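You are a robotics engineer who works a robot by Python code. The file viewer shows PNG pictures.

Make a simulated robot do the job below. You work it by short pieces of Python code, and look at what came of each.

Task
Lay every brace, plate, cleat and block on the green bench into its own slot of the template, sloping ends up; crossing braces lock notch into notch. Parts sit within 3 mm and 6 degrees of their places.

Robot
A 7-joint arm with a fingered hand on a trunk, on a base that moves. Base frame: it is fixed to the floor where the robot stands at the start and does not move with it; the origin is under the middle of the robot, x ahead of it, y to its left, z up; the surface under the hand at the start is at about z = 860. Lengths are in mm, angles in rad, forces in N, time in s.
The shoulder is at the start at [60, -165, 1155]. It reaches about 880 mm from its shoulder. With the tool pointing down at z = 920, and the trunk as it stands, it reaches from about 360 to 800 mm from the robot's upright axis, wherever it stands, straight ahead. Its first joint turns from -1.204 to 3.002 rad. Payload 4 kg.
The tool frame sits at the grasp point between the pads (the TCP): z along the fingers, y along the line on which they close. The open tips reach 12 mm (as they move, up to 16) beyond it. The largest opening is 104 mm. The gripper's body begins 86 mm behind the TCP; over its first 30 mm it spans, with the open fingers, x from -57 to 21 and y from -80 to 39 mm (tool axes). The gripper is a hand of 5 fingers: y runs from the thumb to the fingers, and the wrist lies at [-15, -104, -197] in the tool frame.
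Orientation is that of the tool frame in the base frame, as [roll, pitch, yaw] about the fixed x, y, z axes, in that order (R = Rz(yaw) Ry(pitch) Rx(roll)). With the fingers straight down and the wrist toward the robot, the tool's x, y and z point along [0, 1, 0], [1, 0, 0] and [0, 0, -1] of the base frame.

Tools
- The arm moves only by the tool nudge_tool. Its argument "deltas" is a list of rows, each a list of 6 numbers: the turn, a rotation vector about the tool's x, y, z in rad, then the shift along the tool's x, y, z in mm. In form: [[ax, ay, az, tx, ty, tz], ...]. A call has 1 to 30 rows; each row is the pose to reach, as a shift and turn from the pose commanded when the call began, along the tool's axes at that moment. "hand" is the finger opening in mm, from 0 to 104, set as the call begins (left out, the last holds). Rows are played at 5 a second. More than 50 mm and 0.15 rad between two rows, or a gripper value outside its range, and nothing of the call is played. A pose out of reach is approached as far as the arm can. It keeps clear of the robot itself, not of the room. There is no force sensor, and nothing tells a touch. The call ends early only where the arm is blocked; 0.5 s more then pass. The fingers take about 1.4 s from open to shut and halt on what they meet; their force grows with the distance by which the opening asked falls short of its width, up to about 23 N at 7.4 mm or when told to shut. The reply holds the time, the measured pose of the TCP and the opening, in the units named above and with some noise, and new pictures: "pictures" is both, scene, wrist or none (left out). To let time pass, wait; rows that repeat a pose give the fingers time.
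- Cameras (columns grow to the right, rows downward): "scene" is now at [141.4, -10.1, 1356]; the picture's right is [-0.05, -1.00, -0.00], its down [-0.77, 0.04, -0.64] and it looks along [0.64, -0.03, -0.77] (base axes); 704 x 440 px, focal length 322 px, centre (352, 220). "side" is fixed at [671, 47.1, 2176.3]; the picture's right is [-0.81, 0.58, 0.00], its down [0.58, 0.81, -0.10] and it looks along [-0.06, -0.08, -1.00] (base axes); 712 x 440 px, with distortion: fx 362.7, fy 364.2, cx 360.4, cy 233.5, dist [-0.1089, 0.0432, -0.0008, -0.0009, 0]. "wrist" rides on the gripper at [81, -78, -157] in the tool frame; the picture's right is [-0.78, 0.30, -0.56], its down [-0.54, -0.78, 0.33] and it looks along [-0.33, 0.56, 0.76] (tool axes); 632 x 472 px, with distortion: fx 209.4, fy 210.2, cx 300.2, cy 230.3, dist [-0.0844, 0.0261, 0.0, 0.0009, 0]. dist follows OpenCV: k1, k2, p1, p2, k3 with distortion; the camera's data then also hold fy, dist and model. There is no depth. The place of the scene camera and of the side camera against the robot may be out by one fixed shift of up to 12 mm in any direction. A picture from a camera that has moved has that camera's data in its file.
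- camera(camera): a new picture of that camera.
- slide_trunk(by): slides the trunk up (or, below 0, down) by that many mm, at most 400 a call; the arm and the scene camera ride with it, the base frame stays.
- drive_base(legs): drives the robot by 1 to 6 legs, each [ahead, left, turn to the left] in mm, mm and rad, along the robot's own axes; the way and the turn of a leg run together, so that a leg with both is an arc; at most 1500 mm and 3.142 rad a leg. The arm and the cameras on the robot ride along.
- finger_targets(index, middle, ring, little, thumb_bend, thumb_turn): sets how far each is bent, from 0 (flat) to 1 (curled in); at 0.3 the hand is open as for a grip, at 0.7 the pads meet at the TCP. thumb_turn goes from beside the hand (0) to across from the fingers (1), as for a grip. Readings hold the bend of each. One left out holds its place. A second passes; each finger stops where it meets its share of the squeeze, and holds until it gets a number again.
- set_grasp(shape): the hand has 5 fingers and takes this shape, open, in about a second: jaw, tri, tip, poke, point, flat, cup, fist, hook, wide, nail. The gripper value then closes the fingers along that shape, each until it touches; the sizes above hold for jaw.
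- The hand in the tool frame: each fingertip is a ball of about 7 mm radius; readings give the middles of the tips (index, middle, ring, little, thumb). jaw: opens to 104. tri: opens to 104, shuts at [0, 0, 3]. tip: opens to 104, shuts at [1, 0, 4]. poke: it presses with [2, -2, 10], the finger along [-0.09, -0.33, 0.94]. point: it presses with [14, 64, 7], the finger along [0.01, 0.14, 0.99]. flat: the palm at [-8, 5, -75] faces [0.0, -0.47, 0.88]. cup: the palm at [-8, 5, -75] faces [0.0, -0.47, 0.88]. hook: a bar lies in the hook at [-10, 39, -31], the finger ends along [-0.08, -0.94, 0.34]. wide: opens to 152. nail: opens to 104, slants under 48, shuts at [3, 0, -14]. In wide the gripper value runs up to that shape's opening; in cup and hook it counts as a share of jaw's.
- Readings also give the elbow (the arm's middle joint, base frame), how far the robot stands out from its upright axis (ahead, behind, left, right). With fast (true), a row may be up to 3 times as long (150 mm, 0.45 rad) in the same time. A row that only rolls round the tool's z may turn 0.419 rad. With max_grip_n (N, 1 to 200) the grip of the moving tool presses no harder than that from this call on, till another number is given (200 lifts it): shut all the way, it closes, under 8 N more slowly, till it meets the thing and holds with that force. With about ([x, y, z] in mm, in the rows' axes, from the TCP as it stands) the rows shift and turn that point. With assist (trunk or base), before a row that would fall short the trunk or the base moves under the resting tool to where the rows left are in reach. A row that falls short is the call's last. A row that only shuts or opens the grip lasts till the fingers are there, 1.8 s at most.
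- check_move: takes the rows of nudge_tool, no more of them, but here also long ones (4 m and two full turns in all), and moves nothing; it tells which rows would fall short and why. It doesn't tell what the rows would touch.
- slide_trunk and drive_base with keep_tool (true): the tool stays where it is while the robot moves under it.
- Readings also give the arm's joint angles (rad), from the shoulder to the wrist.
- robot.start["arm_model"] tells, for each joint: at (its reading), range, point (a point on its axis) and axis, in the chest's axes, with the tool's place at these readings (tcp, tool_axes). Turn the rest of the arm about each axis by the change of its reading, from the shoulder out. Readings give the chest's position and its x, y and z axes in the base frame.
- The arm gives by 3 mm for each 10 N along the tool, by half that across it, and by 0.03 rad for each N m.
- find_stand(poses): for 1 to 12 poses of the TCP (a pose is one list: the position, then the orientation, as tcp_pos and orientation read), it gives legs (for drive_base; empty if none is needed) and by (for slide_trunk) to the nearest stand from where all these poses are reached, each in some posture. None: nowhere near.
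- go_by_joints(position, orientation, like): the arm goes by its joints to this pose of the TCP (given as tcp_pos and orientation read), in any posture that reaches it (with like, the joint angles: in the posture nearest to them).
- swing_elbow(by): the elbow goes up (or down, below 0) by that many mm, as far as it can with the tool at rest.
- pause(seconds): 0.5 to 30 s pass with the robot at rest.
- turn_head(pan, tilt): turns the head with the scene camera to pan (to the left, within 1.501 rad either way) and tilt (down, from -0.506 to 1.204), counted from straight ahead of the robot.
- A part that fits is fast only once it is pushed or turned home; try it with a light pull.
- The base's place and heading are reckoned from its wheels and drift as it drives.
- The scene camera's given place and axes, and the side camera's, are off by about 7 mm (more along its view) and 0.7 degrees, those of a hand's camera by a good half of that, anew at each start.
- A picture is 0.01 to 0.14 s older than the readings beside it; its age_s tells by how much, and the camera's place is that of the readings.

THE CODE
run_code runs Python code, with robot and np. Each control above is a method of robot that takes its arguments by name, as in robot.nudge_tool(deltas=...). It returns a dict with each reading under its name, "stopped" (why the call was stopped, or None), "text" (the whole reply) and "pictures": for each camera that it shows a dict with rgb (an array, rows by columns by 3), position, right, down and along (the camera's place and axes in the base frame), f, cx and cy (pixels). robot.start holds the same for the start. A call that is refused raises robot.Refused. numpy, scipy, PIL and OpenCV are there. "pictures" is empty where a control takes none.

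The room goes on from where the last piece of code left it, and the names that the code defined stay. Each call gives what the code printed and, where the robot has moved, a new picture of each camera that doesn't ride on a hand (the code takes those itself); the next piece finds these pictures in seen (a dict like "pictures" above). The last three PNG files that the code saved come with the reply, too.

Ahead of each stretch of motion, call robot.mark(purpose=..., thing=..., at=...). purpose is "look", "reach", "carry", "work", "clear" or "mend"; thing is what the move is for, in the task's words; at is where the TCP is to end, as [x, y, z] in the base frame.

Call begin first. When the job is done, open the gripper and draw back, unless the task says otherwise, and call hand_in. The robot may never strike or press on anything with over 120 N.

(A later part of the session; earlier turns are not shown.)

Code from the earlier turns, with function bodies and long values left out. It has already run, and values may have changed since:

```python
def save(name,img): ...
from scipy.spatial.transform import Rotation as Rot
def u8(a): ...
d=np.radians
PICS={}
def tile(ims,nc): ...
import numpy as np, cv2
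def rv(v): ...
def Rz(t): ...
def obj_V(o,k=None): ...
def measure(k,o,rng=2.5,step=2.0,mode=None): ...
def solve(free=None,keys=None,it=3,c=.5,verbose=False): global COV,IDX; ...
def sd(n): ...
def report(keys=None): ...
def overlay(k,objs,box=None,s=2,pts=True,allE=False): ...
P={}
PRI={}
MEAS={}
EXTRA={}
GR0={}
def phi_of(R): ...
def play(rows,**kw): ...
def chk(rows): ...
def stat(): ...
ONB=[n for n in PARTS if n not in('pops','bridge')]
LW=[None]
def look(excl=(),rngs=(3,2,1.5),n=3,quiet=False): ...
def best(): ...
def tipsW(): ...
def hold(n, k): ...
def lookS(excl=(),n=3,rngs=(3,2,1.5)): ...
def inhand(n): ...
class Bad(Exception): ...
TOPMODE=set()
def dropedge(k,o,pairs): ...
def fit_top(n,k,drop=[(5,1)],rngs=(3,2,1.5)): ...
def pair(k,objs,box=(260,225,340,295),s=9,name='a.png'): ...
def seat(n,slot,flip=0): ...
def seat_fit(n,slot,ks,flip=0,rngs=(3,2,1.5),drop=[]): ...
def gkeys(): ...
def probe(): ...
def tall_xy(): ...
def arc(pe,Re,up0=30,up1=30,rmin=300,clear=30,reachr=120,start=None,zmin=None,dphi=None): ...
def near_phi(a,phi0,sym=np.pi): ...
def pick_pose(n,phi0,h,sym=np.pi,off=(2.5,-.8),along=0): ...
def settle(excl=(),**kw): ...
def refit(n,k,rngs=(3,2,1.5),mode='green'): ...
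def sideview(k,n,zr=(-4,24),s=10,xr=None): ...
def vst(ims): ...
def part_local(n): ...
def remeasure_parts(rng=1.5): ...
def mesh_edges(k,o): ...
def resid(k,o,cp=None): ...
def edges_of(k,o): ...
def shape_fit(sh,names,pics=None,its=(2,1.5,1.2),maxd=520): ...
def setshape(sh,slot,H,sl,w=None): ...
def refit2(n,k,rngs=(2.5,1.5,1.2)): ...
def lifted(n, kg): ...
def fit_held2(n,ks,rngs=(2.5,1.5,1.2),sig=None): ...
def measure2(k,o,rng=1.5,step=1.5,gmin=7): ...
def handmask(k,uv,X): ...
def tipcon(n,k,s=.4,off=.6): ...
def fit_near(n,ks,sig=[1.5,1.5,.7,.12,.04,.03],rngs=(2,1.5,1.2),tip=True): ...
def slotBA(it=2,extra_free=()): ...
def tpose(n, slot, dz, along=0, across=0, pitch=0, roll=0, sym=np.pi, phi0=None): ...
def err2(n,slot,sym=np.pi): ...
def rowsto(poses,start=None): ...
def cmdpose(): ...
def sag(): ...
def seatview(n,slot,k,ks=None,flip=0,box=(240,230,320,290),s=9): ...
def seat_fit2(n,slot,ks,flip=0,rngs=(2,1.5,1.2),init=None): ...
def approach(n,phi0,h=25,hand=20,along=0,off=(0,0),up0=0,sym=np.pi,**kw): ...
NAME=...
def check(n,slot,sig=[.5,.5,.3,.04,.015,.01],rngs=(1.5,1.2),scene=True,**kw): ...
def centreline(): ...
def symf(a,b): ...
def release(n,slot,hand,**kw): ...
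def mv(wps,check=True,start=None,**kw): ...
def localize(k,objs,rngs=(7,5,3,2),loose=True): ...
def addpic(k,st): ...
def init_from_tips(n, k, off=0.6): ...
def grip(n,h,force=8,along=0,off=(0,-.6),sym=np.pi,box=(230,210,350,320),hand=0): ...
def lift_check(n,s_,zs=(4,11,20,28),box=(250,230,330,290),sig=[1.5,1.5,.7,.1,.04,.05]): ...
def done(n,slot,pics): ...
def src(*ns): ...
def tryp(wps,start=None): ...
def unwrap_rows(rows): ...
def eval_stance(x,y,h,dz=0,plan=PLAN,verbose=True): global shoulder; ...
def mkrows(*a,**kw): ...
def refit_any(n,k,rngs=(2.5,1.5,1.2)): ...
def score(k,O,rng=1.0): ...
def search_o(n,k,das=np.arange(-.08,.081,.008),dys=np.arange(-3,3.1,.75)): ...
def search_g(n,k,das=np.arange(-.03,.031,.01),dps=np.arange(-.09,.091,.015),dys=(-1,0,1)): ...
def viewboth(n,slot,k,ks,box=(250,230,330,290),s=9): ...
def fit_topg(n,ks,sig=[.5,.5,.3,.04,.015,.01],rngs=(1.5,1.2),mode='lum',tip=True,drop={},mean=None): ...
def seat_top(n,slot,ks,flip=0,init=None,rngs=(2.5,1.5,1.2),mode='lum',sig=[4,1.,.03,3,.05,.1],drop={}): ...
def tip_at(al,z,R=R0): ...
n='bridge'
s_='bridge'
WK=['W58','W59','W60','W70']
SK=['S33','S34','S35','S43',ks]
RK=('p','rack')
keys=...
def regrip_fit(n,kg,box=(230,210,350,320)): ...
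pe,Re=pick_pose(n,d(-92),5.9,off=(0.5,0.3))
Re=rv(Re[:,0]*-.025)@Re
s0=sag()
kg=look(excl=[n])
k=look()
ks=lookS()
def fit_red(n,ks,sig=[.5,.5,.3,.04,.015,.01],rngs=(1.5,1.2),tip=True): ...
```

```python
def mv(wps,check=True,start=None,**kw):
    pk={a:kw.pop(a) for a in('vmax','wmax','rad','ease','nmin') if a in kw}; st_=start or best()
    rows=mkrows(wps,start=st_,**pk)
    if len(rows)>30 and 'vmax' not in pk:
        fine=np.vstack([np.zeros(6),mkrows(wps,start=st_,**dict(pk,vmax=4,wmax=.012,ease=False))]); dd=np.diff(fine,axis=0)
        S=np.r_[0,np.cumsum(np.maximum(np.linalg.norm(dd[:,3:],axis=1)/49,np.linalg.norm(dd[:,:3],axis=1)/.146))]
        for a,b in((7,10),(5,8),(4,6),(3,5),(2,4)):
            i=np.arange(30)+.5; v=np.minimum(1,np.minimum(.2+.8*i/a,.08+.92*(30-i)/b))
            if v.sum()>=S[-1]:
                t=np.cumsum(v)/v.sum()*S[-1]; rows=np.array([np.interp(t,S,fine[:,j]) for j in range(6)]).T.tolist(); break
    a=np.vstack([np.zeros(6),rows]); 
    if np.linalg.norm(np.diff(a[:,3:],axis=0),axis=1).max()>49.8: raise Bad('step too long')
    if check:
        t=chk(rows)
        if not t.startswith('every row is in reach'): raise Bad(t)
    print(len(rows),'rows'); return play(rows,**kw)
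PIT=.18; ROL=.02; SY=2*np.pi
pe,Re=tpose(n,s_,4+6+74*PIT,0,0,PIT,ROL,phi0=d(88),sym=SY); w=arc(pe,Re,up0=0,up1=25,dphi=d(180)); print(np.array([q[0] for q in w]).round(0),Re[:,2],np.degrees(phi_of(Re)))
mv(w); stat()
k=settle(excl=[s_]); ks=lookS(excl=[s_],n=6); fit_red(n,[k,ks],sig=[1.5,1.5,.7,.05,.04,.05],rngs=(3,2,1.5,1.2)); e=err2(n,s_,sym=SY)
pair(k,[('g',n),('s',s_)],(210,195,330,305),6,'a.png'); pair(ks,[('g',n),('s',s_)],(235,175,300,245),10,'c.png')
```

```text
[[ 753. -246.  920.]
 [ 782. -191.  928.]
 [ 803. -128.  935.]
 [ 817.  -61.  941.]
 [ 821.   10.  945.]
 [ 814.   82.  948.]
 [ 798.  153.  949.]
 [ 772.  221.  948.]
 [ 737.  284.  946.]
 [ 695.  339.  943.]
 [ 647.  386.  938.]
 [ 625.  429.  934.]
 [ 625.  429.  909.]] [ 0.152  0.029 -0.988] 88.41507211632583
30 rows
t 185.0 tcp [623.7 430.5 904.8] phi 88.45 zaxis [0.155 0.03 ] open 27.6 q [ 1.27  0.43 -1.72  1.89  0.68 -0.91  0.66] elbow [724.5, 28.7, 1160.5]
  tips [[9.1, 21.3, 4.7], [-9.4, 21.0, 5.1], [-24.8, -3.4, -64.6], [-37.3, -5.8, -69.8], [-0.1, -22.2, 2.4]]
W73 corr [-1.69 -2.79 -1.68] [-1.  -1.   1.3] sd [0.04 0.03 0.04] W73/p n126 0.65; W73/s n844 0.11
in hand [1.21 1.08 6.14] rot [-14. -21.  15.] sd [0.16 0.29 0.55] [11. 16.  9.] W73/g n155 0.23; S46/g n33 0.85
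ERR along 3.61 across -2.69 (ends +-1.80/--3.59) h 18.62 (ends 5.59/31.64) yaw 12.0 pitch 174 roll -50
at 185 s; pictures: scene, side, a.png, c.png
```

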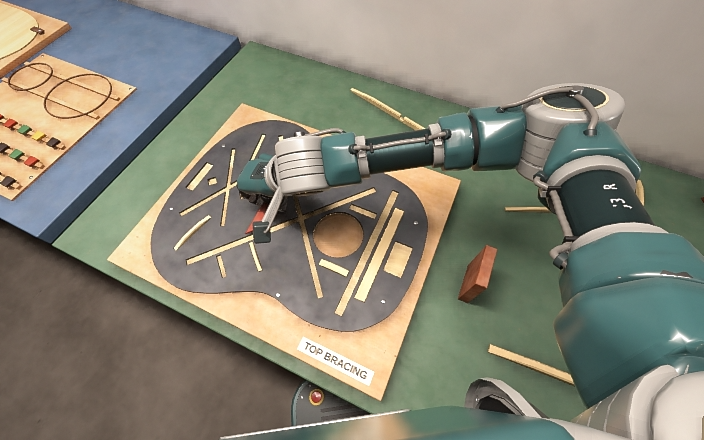

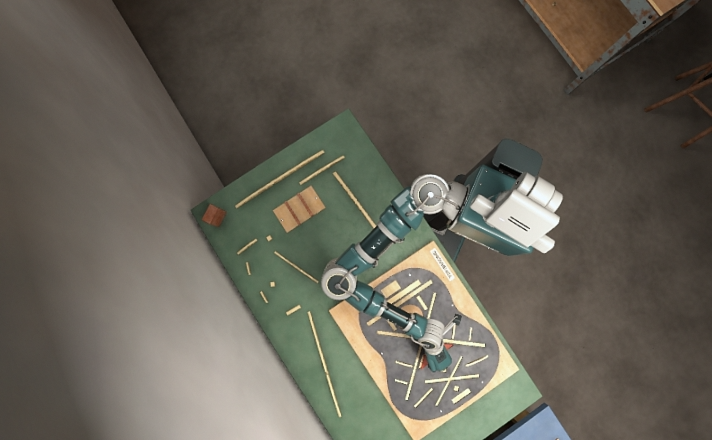

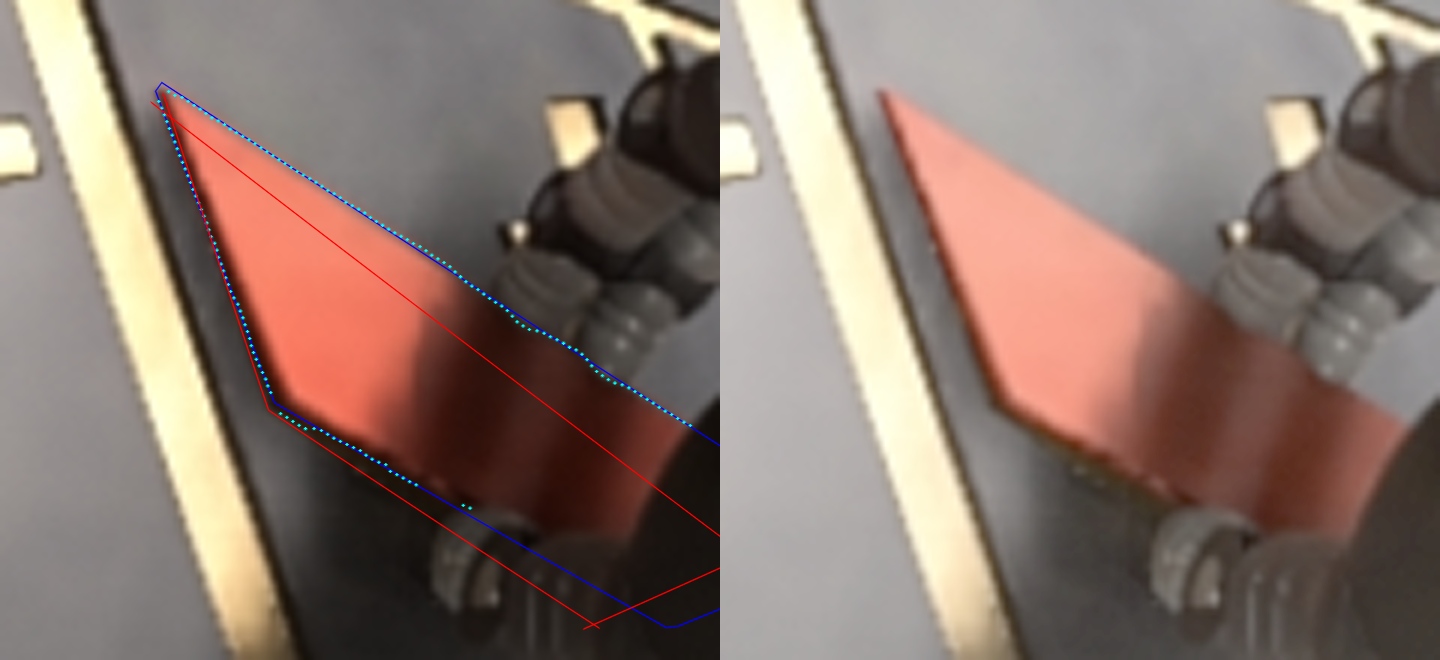

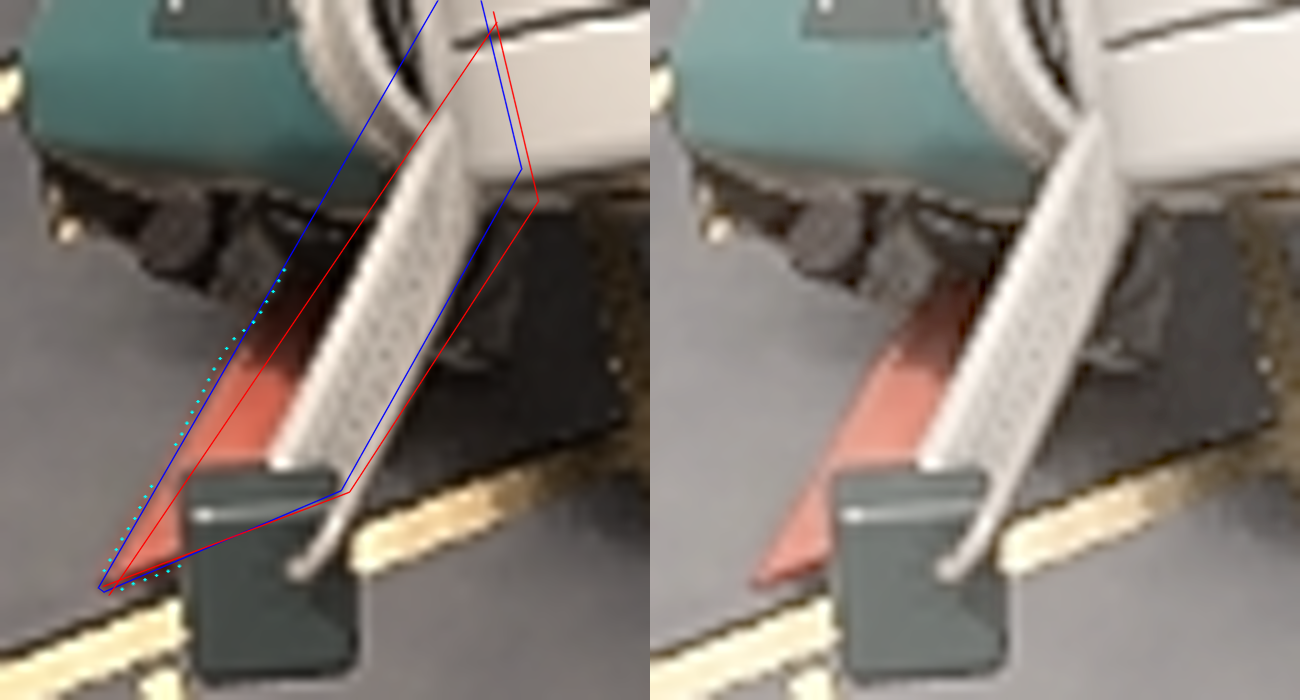

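```python
G=('g',n); g72=np.array([.14,1.72,5.92,0,0,0]); 
def ginfo(n):
    Rg,tg=inhand(n); e=Rot.from_matrix(Rg@np.diag([1,-1,-1]) if Rg[0,0]>0 else Rg@np.diag([-1,1,-1])).as_rotvec()
    print('in hand',tg.round(2),'rot',(e*1000).round(0),'sd',sd('g_'+n)[:3].round(2),(sd('g_'+n)[3:]*1000).round(0))
def corners(n,slot):
    V=obj_V(('g',n),LW[0])[:4]; s=P['s_'+slot]; Vs=Rz(s[2])@np.c_[part_local(n)[:4,:2],np.zeros(4)].T; dv=V-(Vs.T+[s[0],s[1],P['tz'][0]])
    R=best()[1]; ex=max([Rz(s[2])[:,0],-Rz(s[2])[:,0]],key=lambda a:a@R[:,0]); ey=np.cross([0,0,-1],ex)
    for v,l in zip(dv,part_local(n)[:4]): print('corner',l[:2],'along %.2f across %.2f h %.2f'%(v@ex,v@ey,v[2]))
for nm,kk in (('W72',['W72']),('W73',[k])):
    P['g_'+n][:3]=[.14,1.5,5.9]; 
    fit_topg(n,kk,sig=[1.5,1.5,.3,.03,.007,.03],rngs=(2.5,1.5,1.2),mean=np.r_[.14,1.5,5.9,.01,-.017,0]); 
    pair(kk[0],[G],(210,195,330,305),6,'b.png' if nm=='W72' else 'a.png')
corners(n,s_); e=err2(n,s_,sym=SY)
print(P['g_'+n])
```

```text
in hand [0.02 1.27 5.79] rot [ 57. -26.   9.] sd [0.57 0.31 0.29] [25.  7. 10.] W72/g n34 0.28
in hand [0.27 0.98 5.91] rot [ 39. -29.  14.] sd [0.18 0.2  0.27] [9. 6. 5.] W73/g n114 0.14
corner [-74. -16.] along 3.78 across -3.56 h 32.44
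corner [ 74. -16.] along 1.30 across -2.02 h 5.48
corner [37. 16.] along 2.27 across -2.40 h 12.26
corner [-37.  16.] along 3.51 across -3.17 h 25.74
ERR along 2.71 across -2.79 (ends +-2.01/--3.57) h 18.98 (ends 5.35/32.61) yaw 10.4 pitch 182 roll 1
[ 0.274  0.985  5.913  0.014 -0.02   0.006]
at 185 s; pictures: b.png, a.png
```

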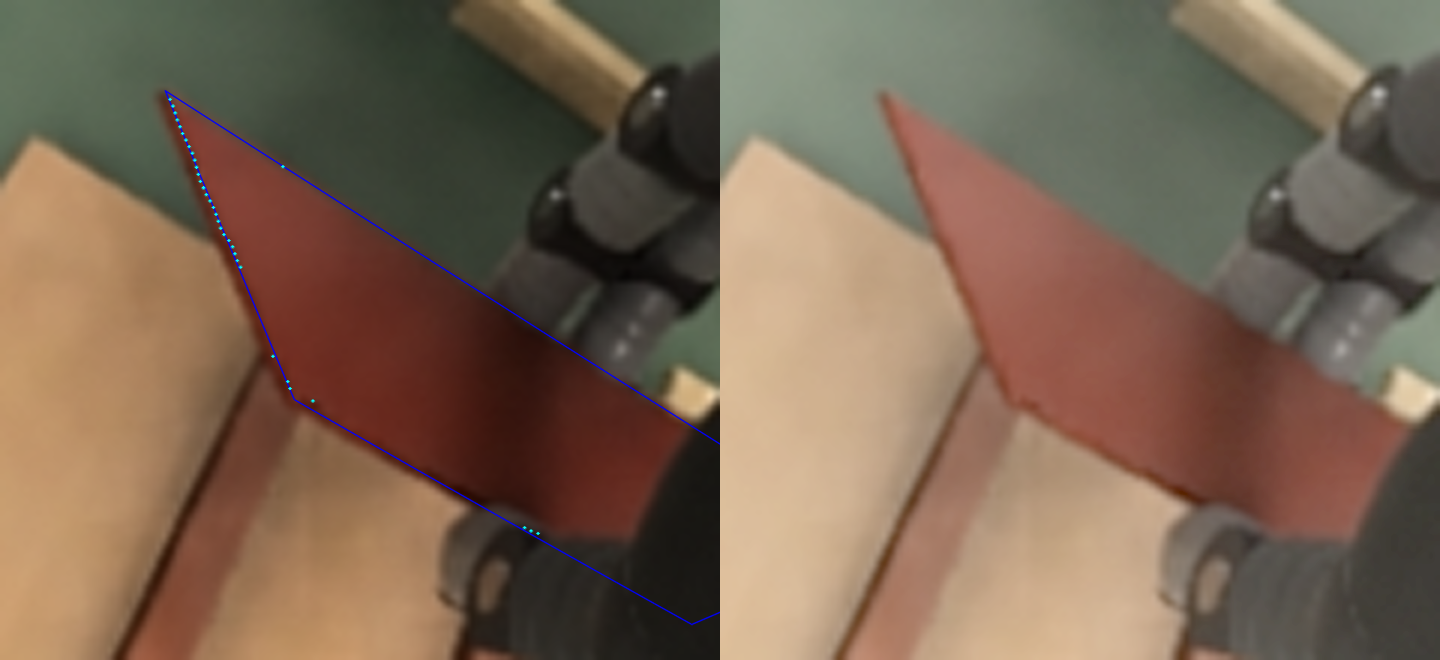

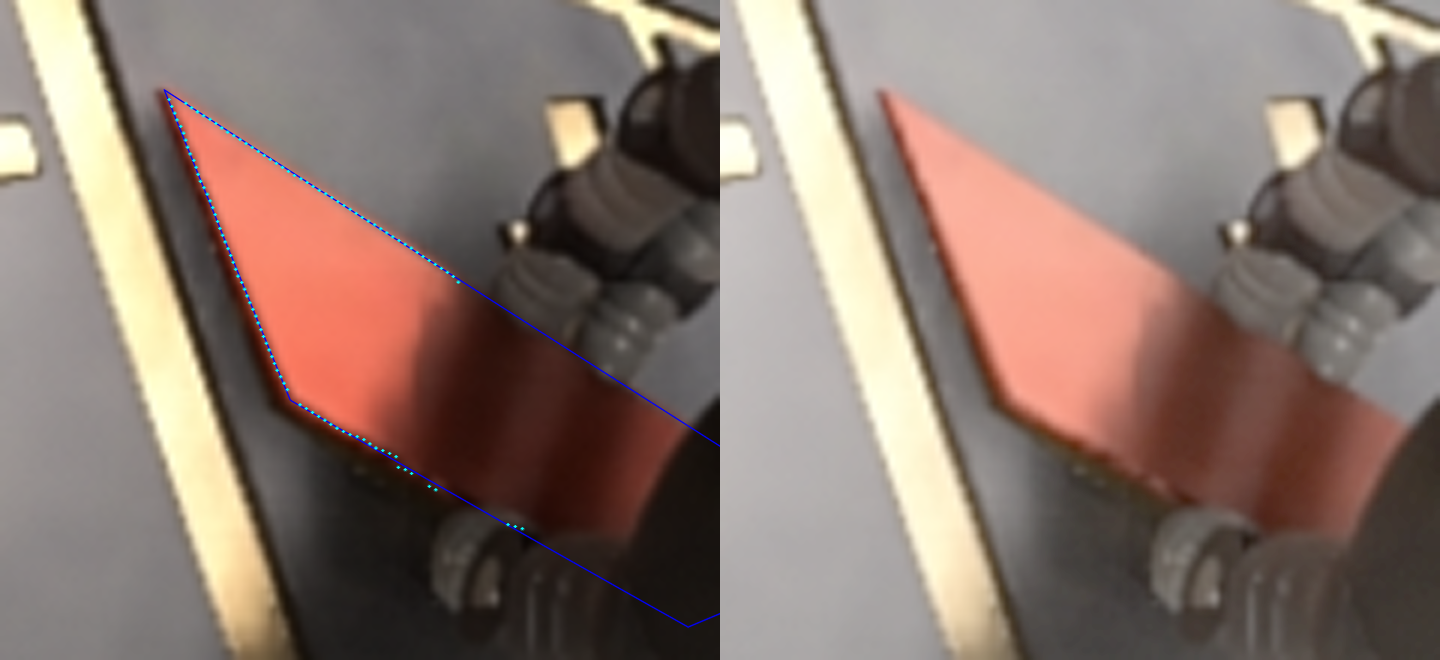

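```python
ROL=.0
GM=P['g_'+n].copy()
mv([tpose(n,s_,18.3,0.0,-.35,PIT,ROL,sym=SY)],vmax=2.5,wmax=.02); stat()
def chk_bridge():
    k=settle(excl=[s_]); ks=lookS(excl=[s_],n=6); fit_topg(n,[k],sig=[1,1,.3,.03,.007,.03],rngs=(1.5,1.2),mean=GM); corners(n,s_); e=err2(n,s_,sym=SY)
    pair(k,[('g',n),('s',s_)],(220,200,300,280),9,'a.png'); pair(ks,[('g',n),('s',s_)],(235,185,290,245),10,'c.png'); return k,ks
k,ks=chk_bridge()
```

```text
3 rows
t 186.2 tcp [627.4 432.5 905.1] phi 89.03 zaxis [0.152 0.033] open 26.2 q [ 1.27  0.43 -1.72  1.87  0.7  -0.89  0.64] elbow [726.9, 26.6, 1160.9]
  tips [[9.1, 21.3, 4.7], [-9.4, 21.0, 5.1], [-24.8, -3.4, -64.6], [-37.3, -5.8, -69.8], [-0.1, -20.7, 4.0]]
W74 corr [-1.25 -2.26 -1.  ] [0.4 0.6 1.3] sd [0.03 0.03 0.04] W74/p n122 0.61; W74/s n851 0.11
in hand [0.22 0.99 5.88] rot [ 36. -31.  15.] sd [0.18 0.2  0.27] [9. 6. 5.] W74/g n116 0.16
corner [-74. -16.] along 0.41 across -0.68 h 32.73
corner [ 74. -16.] along -2.10 across -0.23 h 5.59
corner [37. 16.] along -1.37 across -0.34 h 12.35
corner [-37.  16.] along -0.12 across -0.57 h 25.92
ERR along -0.79 across -0.46 (ends +-0.23/--0.69) h 19.15 (ends 5.43/32.87) yaw 3.1 pitch 183 roll -1
at 187 s; pictures: scene, side, a.png, c.png
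```

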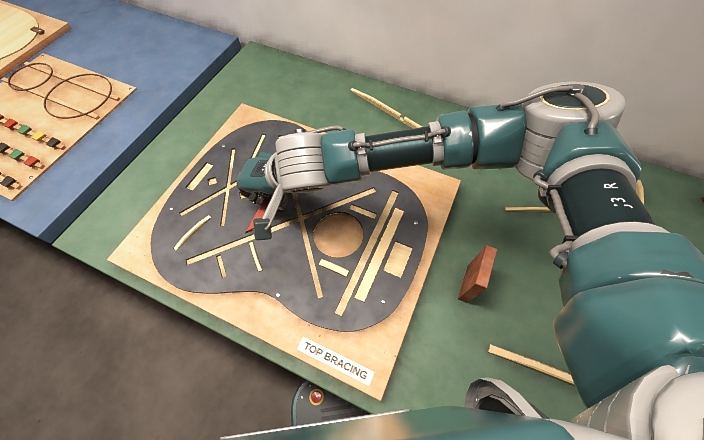

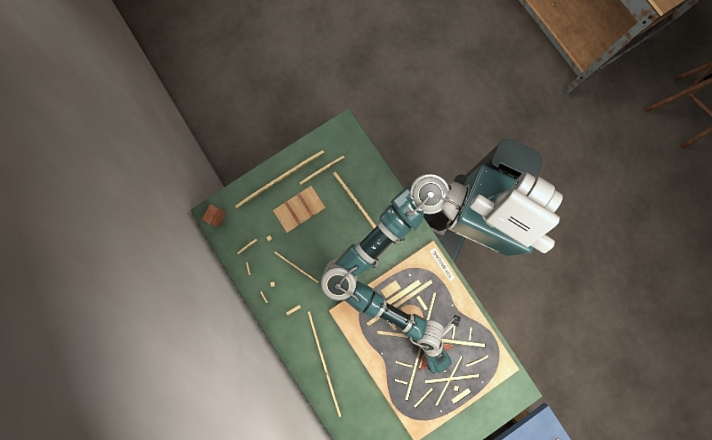

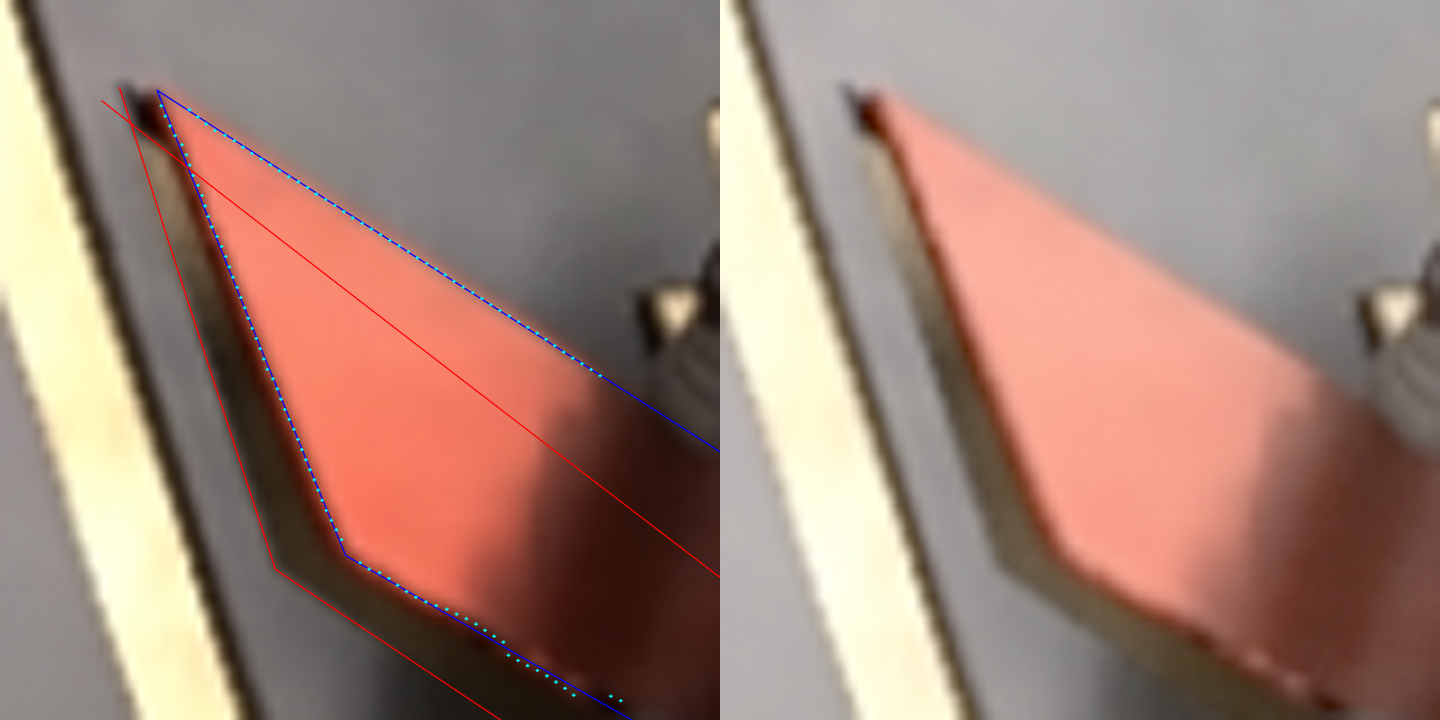

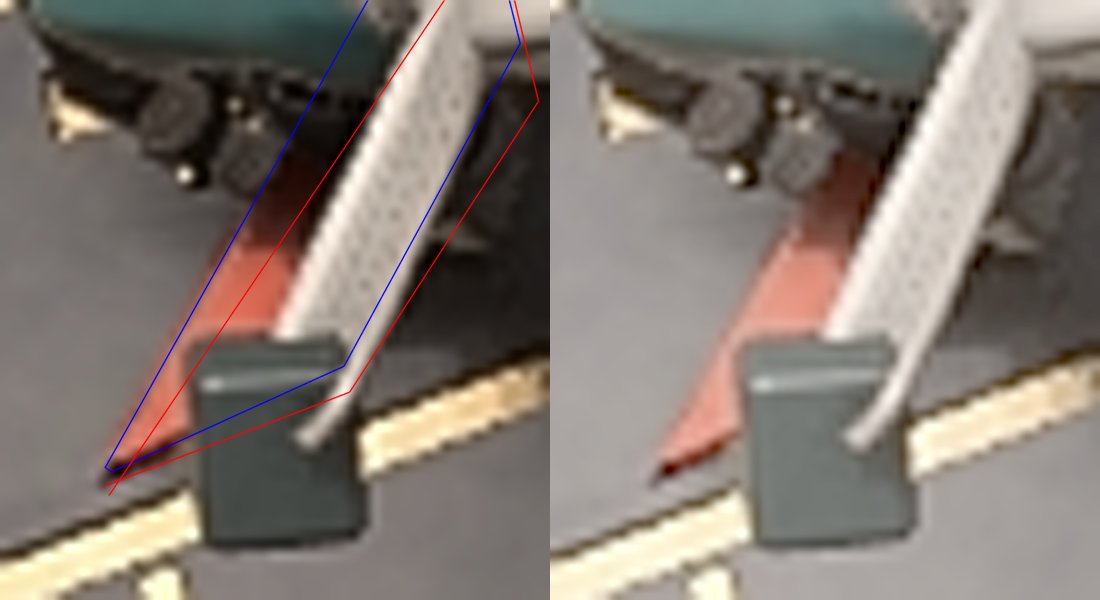

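```python
PIT=.182
play(rowsto([tpose(n,s_,h_,a_,c_,PIT,0,sym=SY) for h_,a_,c_ in((17.8,-.7,-.7),(16.3,-.5,-.7),(15.2,0,-.5),(14.8,.9,-.2))])); stat(); print(sag().round(1))
k,ks=chk_bridge()
```

```text
t 187.7 tcp [626.2 432.4 900.8] phi 89.30 zaxis [0.155 0.031] open 26.2 q [ 1.26  0.43 -1.72  1.87  0.7  -0.88  0.63] elbow [721.9, 29.0, 1159.3]
  tips [[7.6, 21.3, 4.3], [-9.4, 21.0, 5.1], [-24.8, -3.4, -64.6], [-37.3, -5.8, -69.8], [-0.1, -20.7, 4.0]]
[ 1.2 -0.4 -0.8]
W75 corr [-2.93 -1.46 -1.52] [-0.4  0.3  0.7] sd [0.03 0.03 0.04] W75/p n109 0.55; W75/s n839 0.11
in hand [0.06 1.05 5.85] rot [ 52. -31.  30.] sd [0.18 0.19 0.27] [9. 6. 5.] W75/g n115 0.16
corner [-74. -16.] along 1.19 across -0.77 h 28.23
corner [ 74. -16.] along -1.28 across 0.63 h 1.37
corner [37. 16.] along -0.28 across 0.29 h 8.47
corner [-37.  16.] along 0.95 across -0.41 h 21.90
ERR along 0.14 across -0.07 (ends +0.64/--0.78) h 14.99 (ends 1.42/28.57) yaw 9.5 pitch 181 roll 12
at 188 s; pictures: scene, side, a.png, c.png
```

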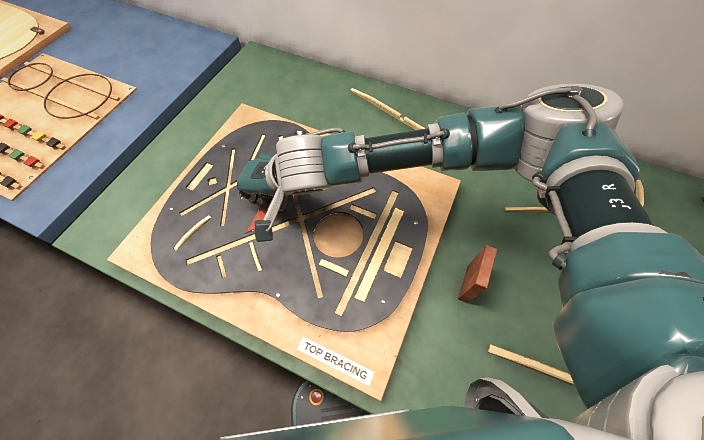

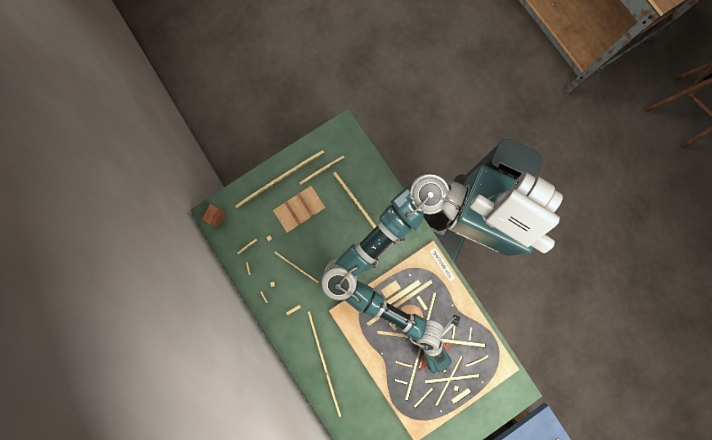

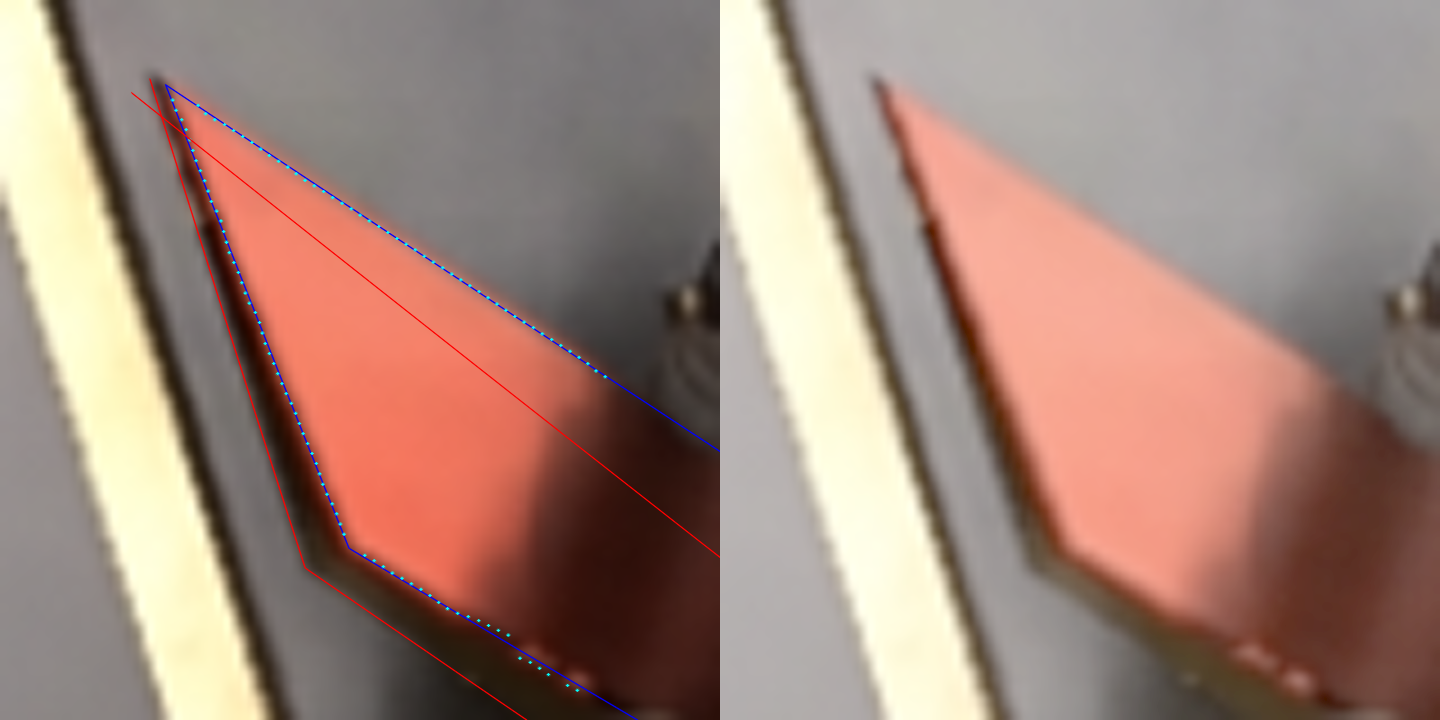

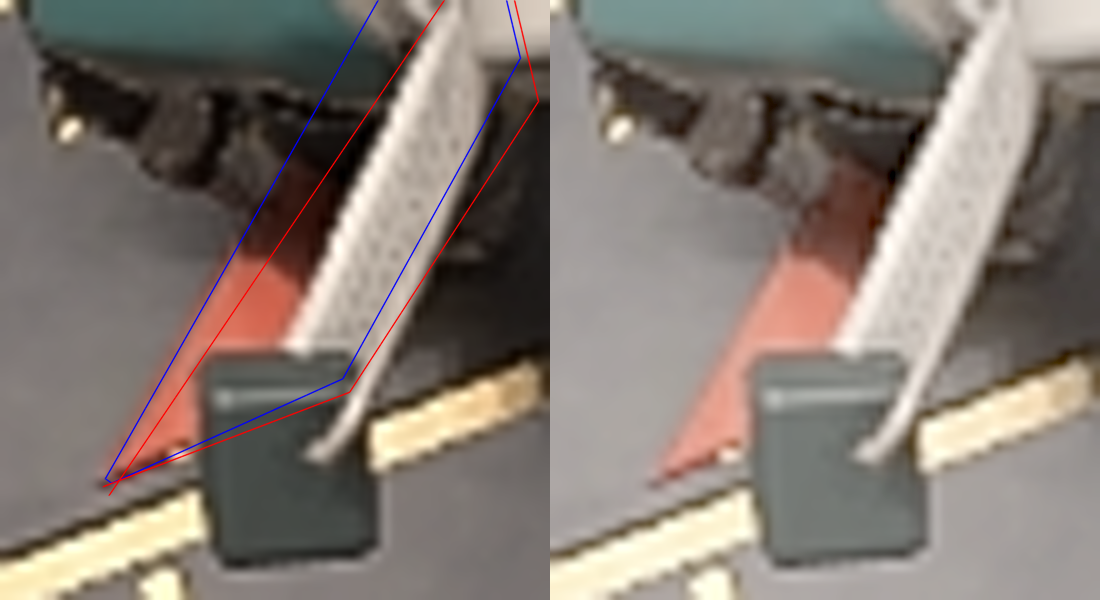

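```python
p0,R0=best()
play(rowsto([(p0+[0.05,1.0,0],R0)])); stat(); print(sag().round(1))
k,ks=chk_bridge()
```

```text
t 188.6 tcp [625.4 433.2 899.7] phi 89.30 zaxis [0.153 0.031] open 25.9 q [ 1.26  0.43 -1.72  1.86  0.7  -0.88  0.64] elbow [723.5, 30.5, 1157.8]
  tips [[7.6, 21.3, 4.3], [-9.4, 21.0, 5.1], [-24.8, -3.4, -64.6], [-37.3, -5.8, -69.8], [-0.1, -20.7, 4.0]]
[ 0.4 -0.6 -1.9]
W76 corr [-1.69 -2.52 -0.66] [-1.4 -1.1  0.7] sd [0.03 0.03 0.04] W76/p n107 0.68; W76/s n836 0.11
in hand [-0.15  1.18  5.75] rot [ 52. -28.  22.] sd [0.18 0.19 0.27] [8. 6. 5.] W76/g n117 0.12
corner [-74. -16.] along 1.58 across 1.13 h 27.84
corner [ 74. -16.] along -0.81 across 1.32 h 1.36
corner [37. 16.] along -0.09 across 1.28 h 8.42
corner [-37.  16.] along 1.11 across 1.18 h 21.66
ERR along 0.45 across 1.23 (ends +1.33/-1.13) h 14.82 (ends 1.44/28.20) yaw 1.3 pitch 179 roll 14
at 189 s; pictures: scene, side, a.png, c.png
```

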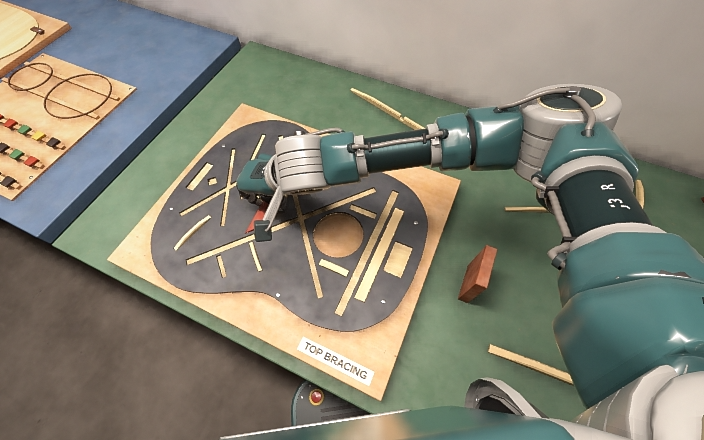

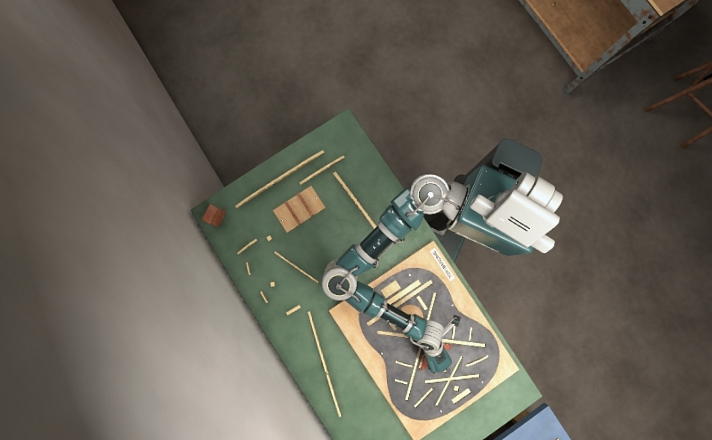

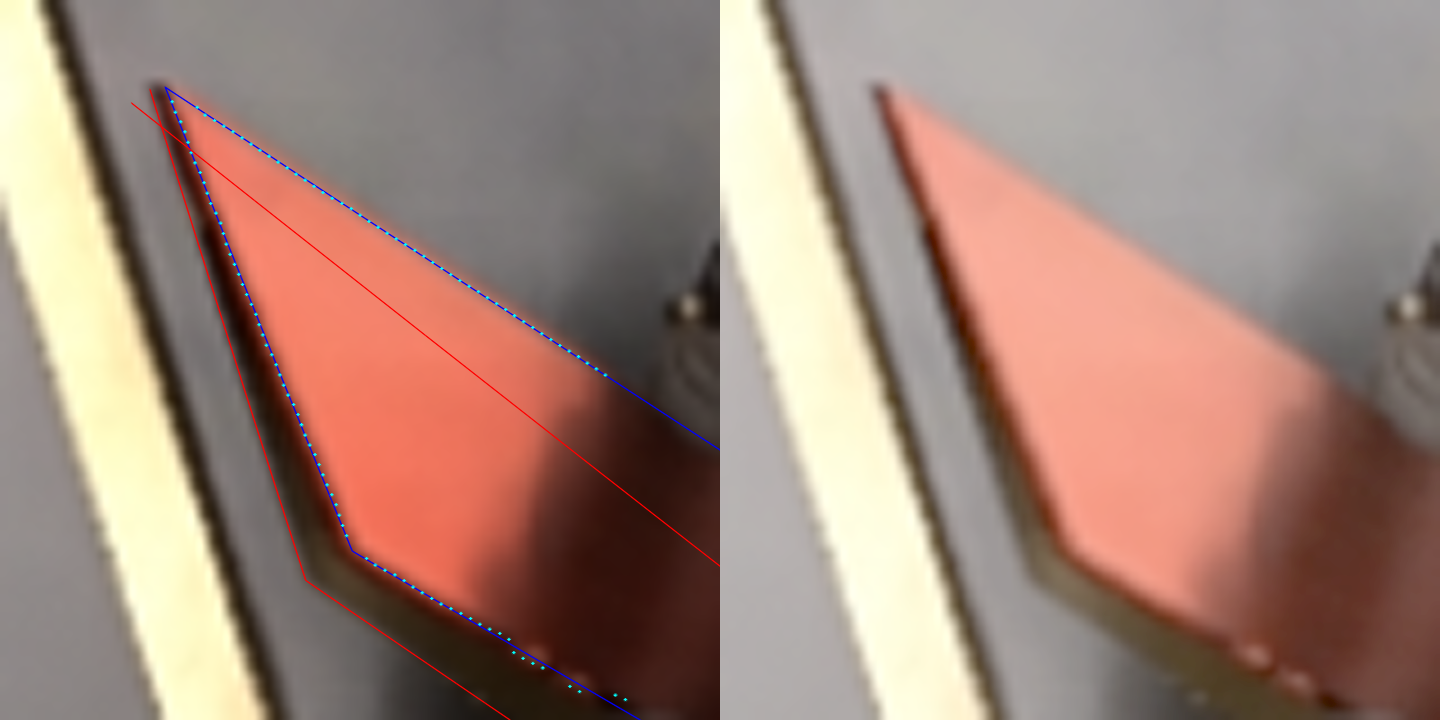

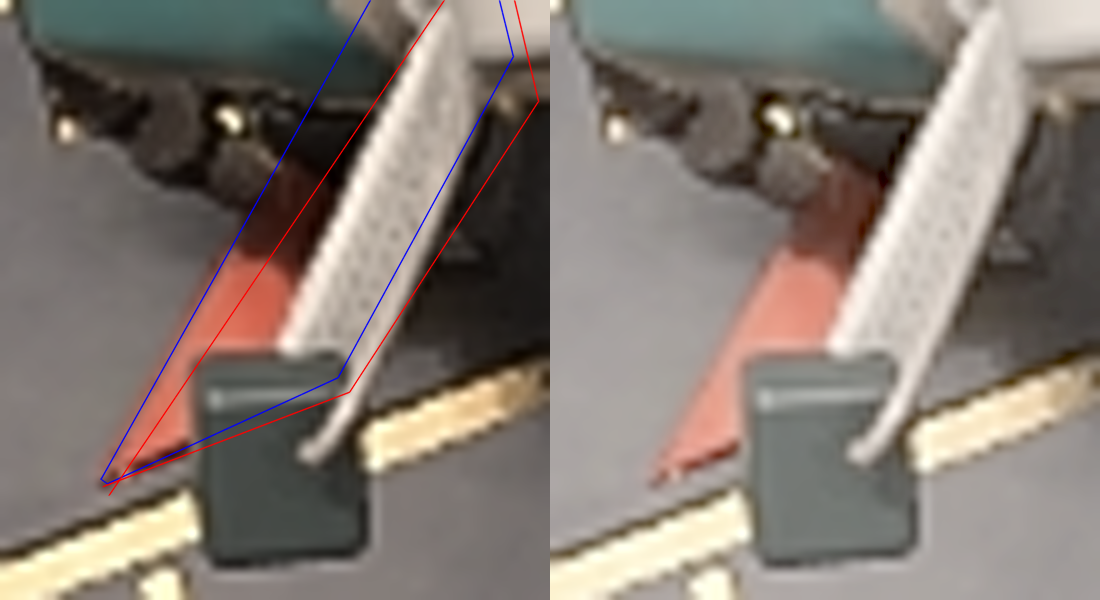

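```python
p0,R0=best()
play(rowsto([(p0+[0.55,-0.35,0],R0)])); print(sag().round(1))
k,ks=chk_bridge()
robot.mark(purpose='clear',thing=NAME[n],at=list(best()[0]+[0,0,40]))
play([[0,0,0,0,0,0]],hand=37); stat()
k=settle(excl=[s_]); ks=lookS(excl=[s_])
O=seatview(n,s_,k,ks,flip=0,box=(210,190,370,330),s=5)
```

```text
[-0.1 -0.3 -1.9]
W77 corr [-1.72 -2.56 -0.64] [-1.5 -1.2  0.7] sd [0.04 0.03 0.04] W77/p n102 0.76; W77/s n802 0.14
in hand [-0.17  1.17  5.75] rot [ 51. -28.  22.] sd [0.18 0.19 0.27] [8. 6. 5.] W77/g n123 0.11
corner [-74. -16.] along 1.48 across 1.08 h 27.88
corner [ 74. -16.] along -0.90 across 1.23 h 1.42
corner [37. 16.] along -0.20 across 1.20 h 8.44
corner [-37.  16.] along 0.99 across 1.12 h 21.67
ERR along 0.34 across 1.16 (ends +1.23/-1.08) h 14.85 (ends 1.48/28.22) yaw 1.0 pitch 179 roll 12
t 191.4 tcp [625.4 433.2 899.8] phi 89.30 zaxis [0.153 0.031] open 35.8 q [ 1.26  0.43 -1.72  1.86  0.7  -0.88  0.63] elbow [723.5, 30.5, 1157.8]
  tips [[8.1, 26.1, 4.4], [-9.3, 25.9, 4.3], [-24.8, -6.2, -57.6], [-36.8, -7.0, -65.3], [-1.3, -26.4, 3.0]]
W78 corr [-1.65 -2.54 -0.64] [-1.5 -1.1  0.8] sd [0.03 0.03 0.04] W78/p n108 0.64; W78/s n828 0.12
at 192 s; pictures: scene, side, a.png, c.png
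```

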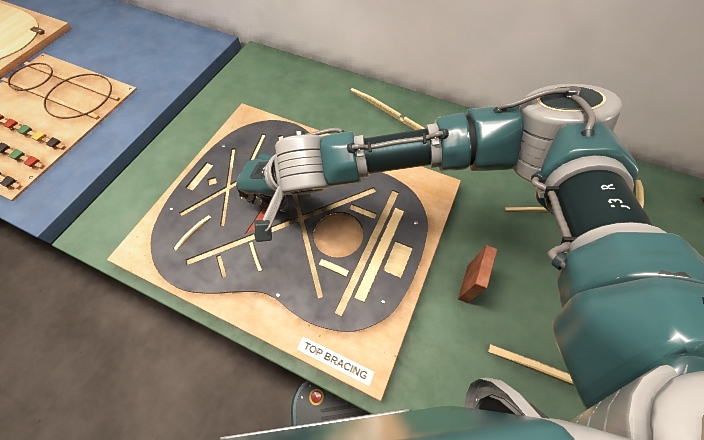

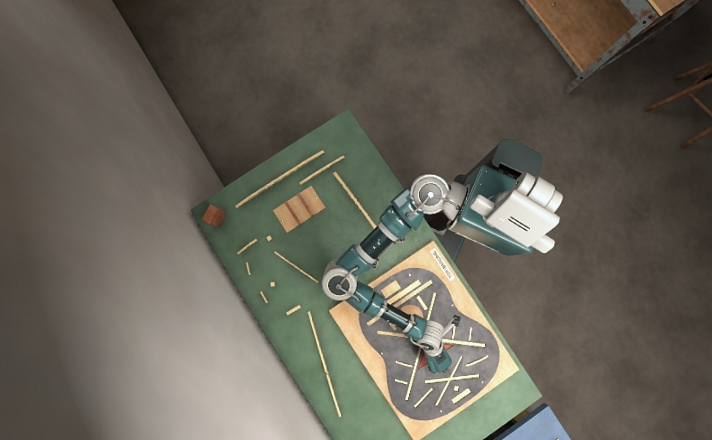

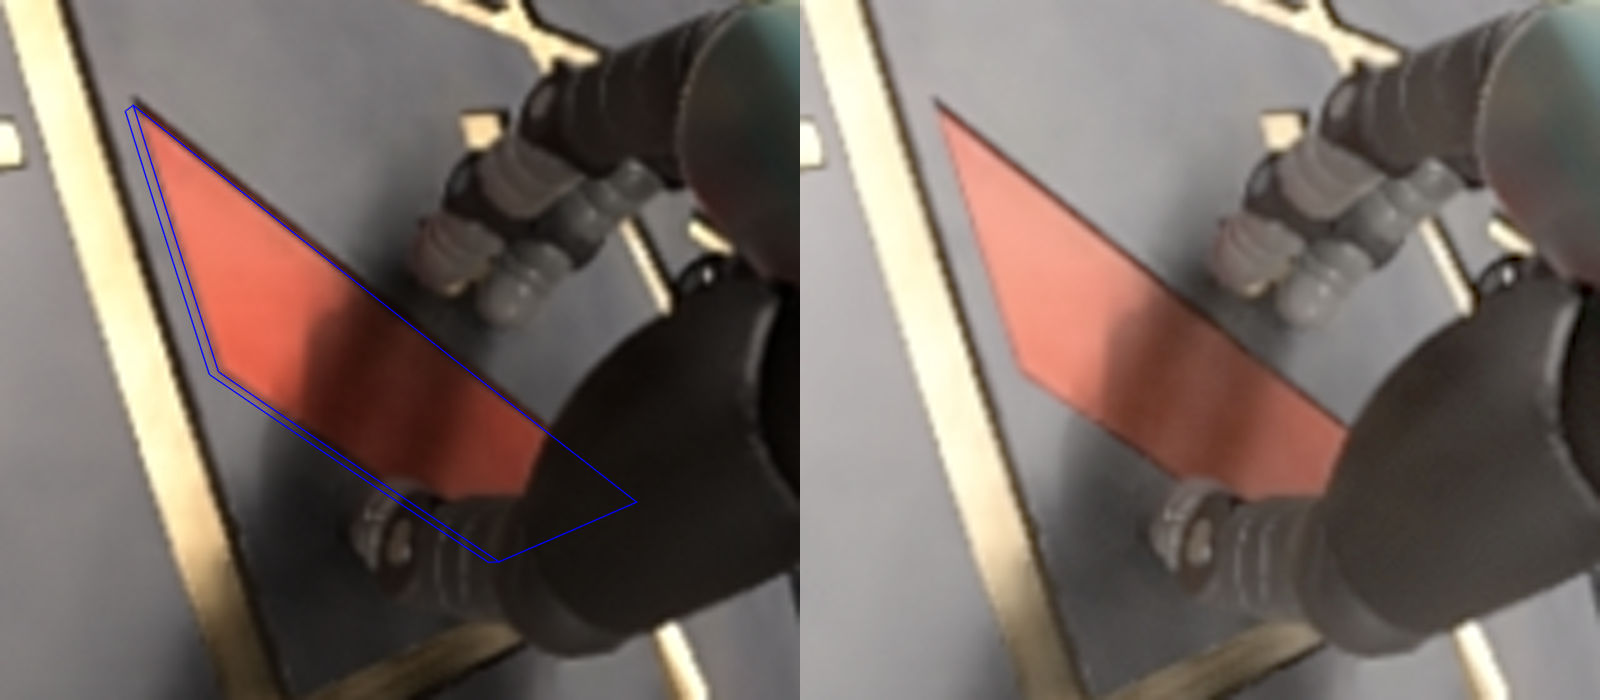

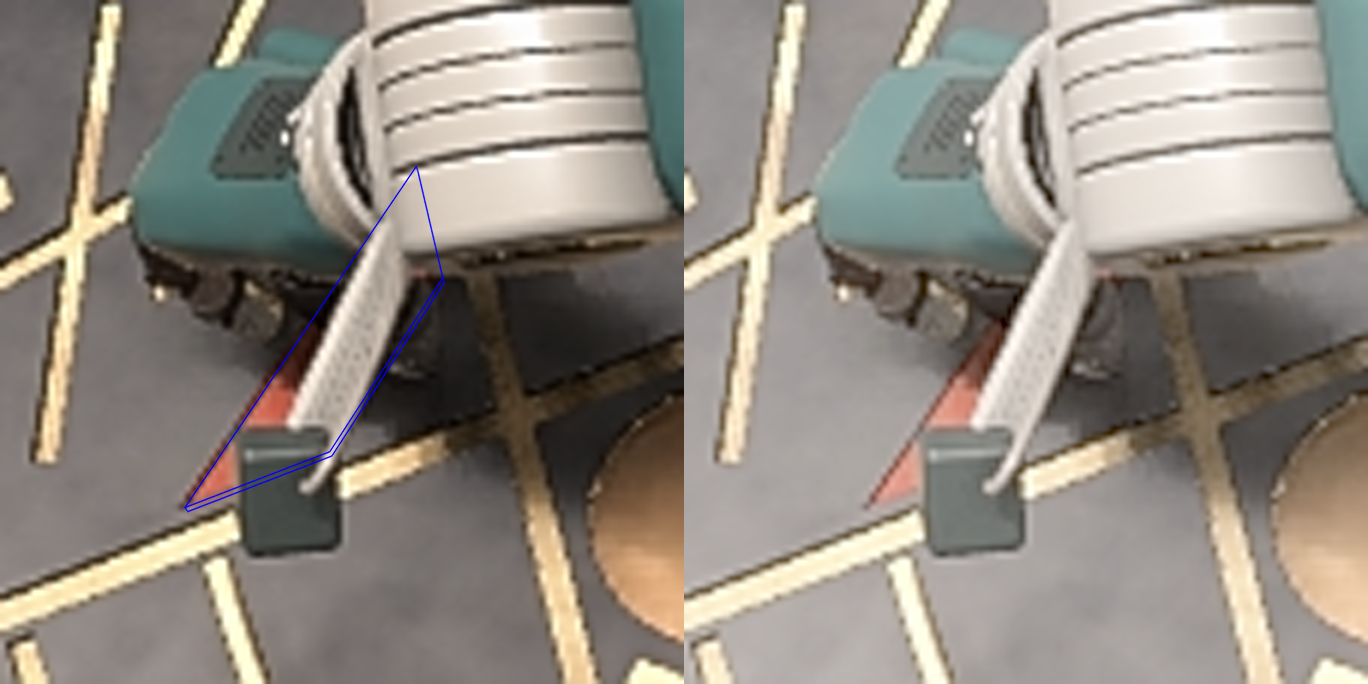

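```python
done(n,s_,[k,ks])
gs=P['g_sh2'].copy(); ims=[]
for kk in ('W7','W8','W9','W10','W11','W12'):
    if 'p_'+kk not in P: continue
    im=overlay(kk,[],(262,225,332,295),5); ims.append(u8(255*(im/255.)**.7))
    if kk=='W7': continue
    res=[]
    for z0 in(-6.5,-4,-2):
        P['g_sh2'][:]=[3.5,-1.5,z0,0,0,gs[5]]; PRI['g_sh2'][0][:]=P['g_sh2']; PRI['g_sh2'][1][:]=[2,1.5,3,.1,.1,.1]; TOPMODE.discard((kk,('g','sh2')))
        tipcon('sh2',kk,s=.3,off=.6); fit_held2('sh2',[kk],rngs=(3,2,1.5,1.2)); EXTRA.pop(('tipcon','sh2'))
    print(kk,PICS[kk]['read']['time'])
save('a.png',tile(ims,3))
P['g_sh2'][:]=gs
```

```text
in hand [ 2.57 -0.89 -6.34] rot [ 47. -70.  32.] sd [0.49 0.32 0.52] [21. 41. 24.] W8/g n94 0.22
in hand [ 2.64 -0.85 -6.29] rot [ 46. -61.  26.] sd [0.5  0.32 0.52] [20. 40. 24.] W8/g n107 0.17
in hand [ 2.51 -0.8  -6.24] rot [ 43. -72.  32.] sd [0.48 0.32 0.52] [20. 39. 23.] W8/g n109 0.17
W8 14.5
in hand [ 3.6  -0.9  -6.08] rot [ 41.  32. -22.] sd [0.51 0.34 0.55] [20. 40. 23.] W9/g n105 0.19
in hand [ 3.54 -0.85 -6.  ] rot [ 39.  29. -20.] sd [0.51 0.34 0.55] [20. 41. 23.] W9/g n102 0.19
in hand [ 3.59 -0.82 -5.9 ] rot [ 39.  36. -23.] sd [0.52 0.34 0.55] [20. 41. 24.] W9/g n106 0.18
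W9 16.4
in hand [ 3.06 -1.12 -2.4 ] rot [-26. -64. -90.] sd [0.45 0.43 0.73] [22. 46. 21.] W10/g n136 0.25
in hand [ 2.86 -0.89 -2.11] rot [-45. -91. -77.] sd [0.4  0.46 0.77] [23. 40. 18.] W10/g n147 0.22
in hand [ 2.36 -0.89 -2.02] rot [ -42. -188.  -37.] sd [0.33 0.45 0.75] [24. 34. 15.] W10/g n148 0.30
W10 19.4
in hand [ 2.12 -1.01 -2.  ] rot [-26. -84. -81.] sd [0.41 0.42 0.71] [22. 42. 20.] W11/g n142 0.17
in hand [ 1.62 -0.82 -1.73] rot [ -51. -185.  -35.] sd [0.32 0.43 0.73] [22. 34. 15.] W11/g n158 0.24
in hand [ 1.56 -0.76 -1.63] rot [ -53. -187.  -35.] sd [0.32 0.43 0.73] [22. 34. 15.] W11/g n158 0.24
W11 20.3
in hand [ 2.08 -2.01 -1.37] rot [  5. -41. -50.] sd [0.4  0.39 0.67] [20. 38. 19.] W12/g n145 0.09
in hand [ 2.17 -1.9  -1.18] rot [  4. -19. -61.] sd [0.42 0.39 0.68] [19. 38. 19.] W12/g n141 0.07
in hand [ 2.13 -1.83 -1.07] rot [  1. -19. -61.] sd [0.42 0.4  0.68] [19. 38. 19.] W12/g n142 0.07
W12 21.1
at 192 s; pictures: a.png
```

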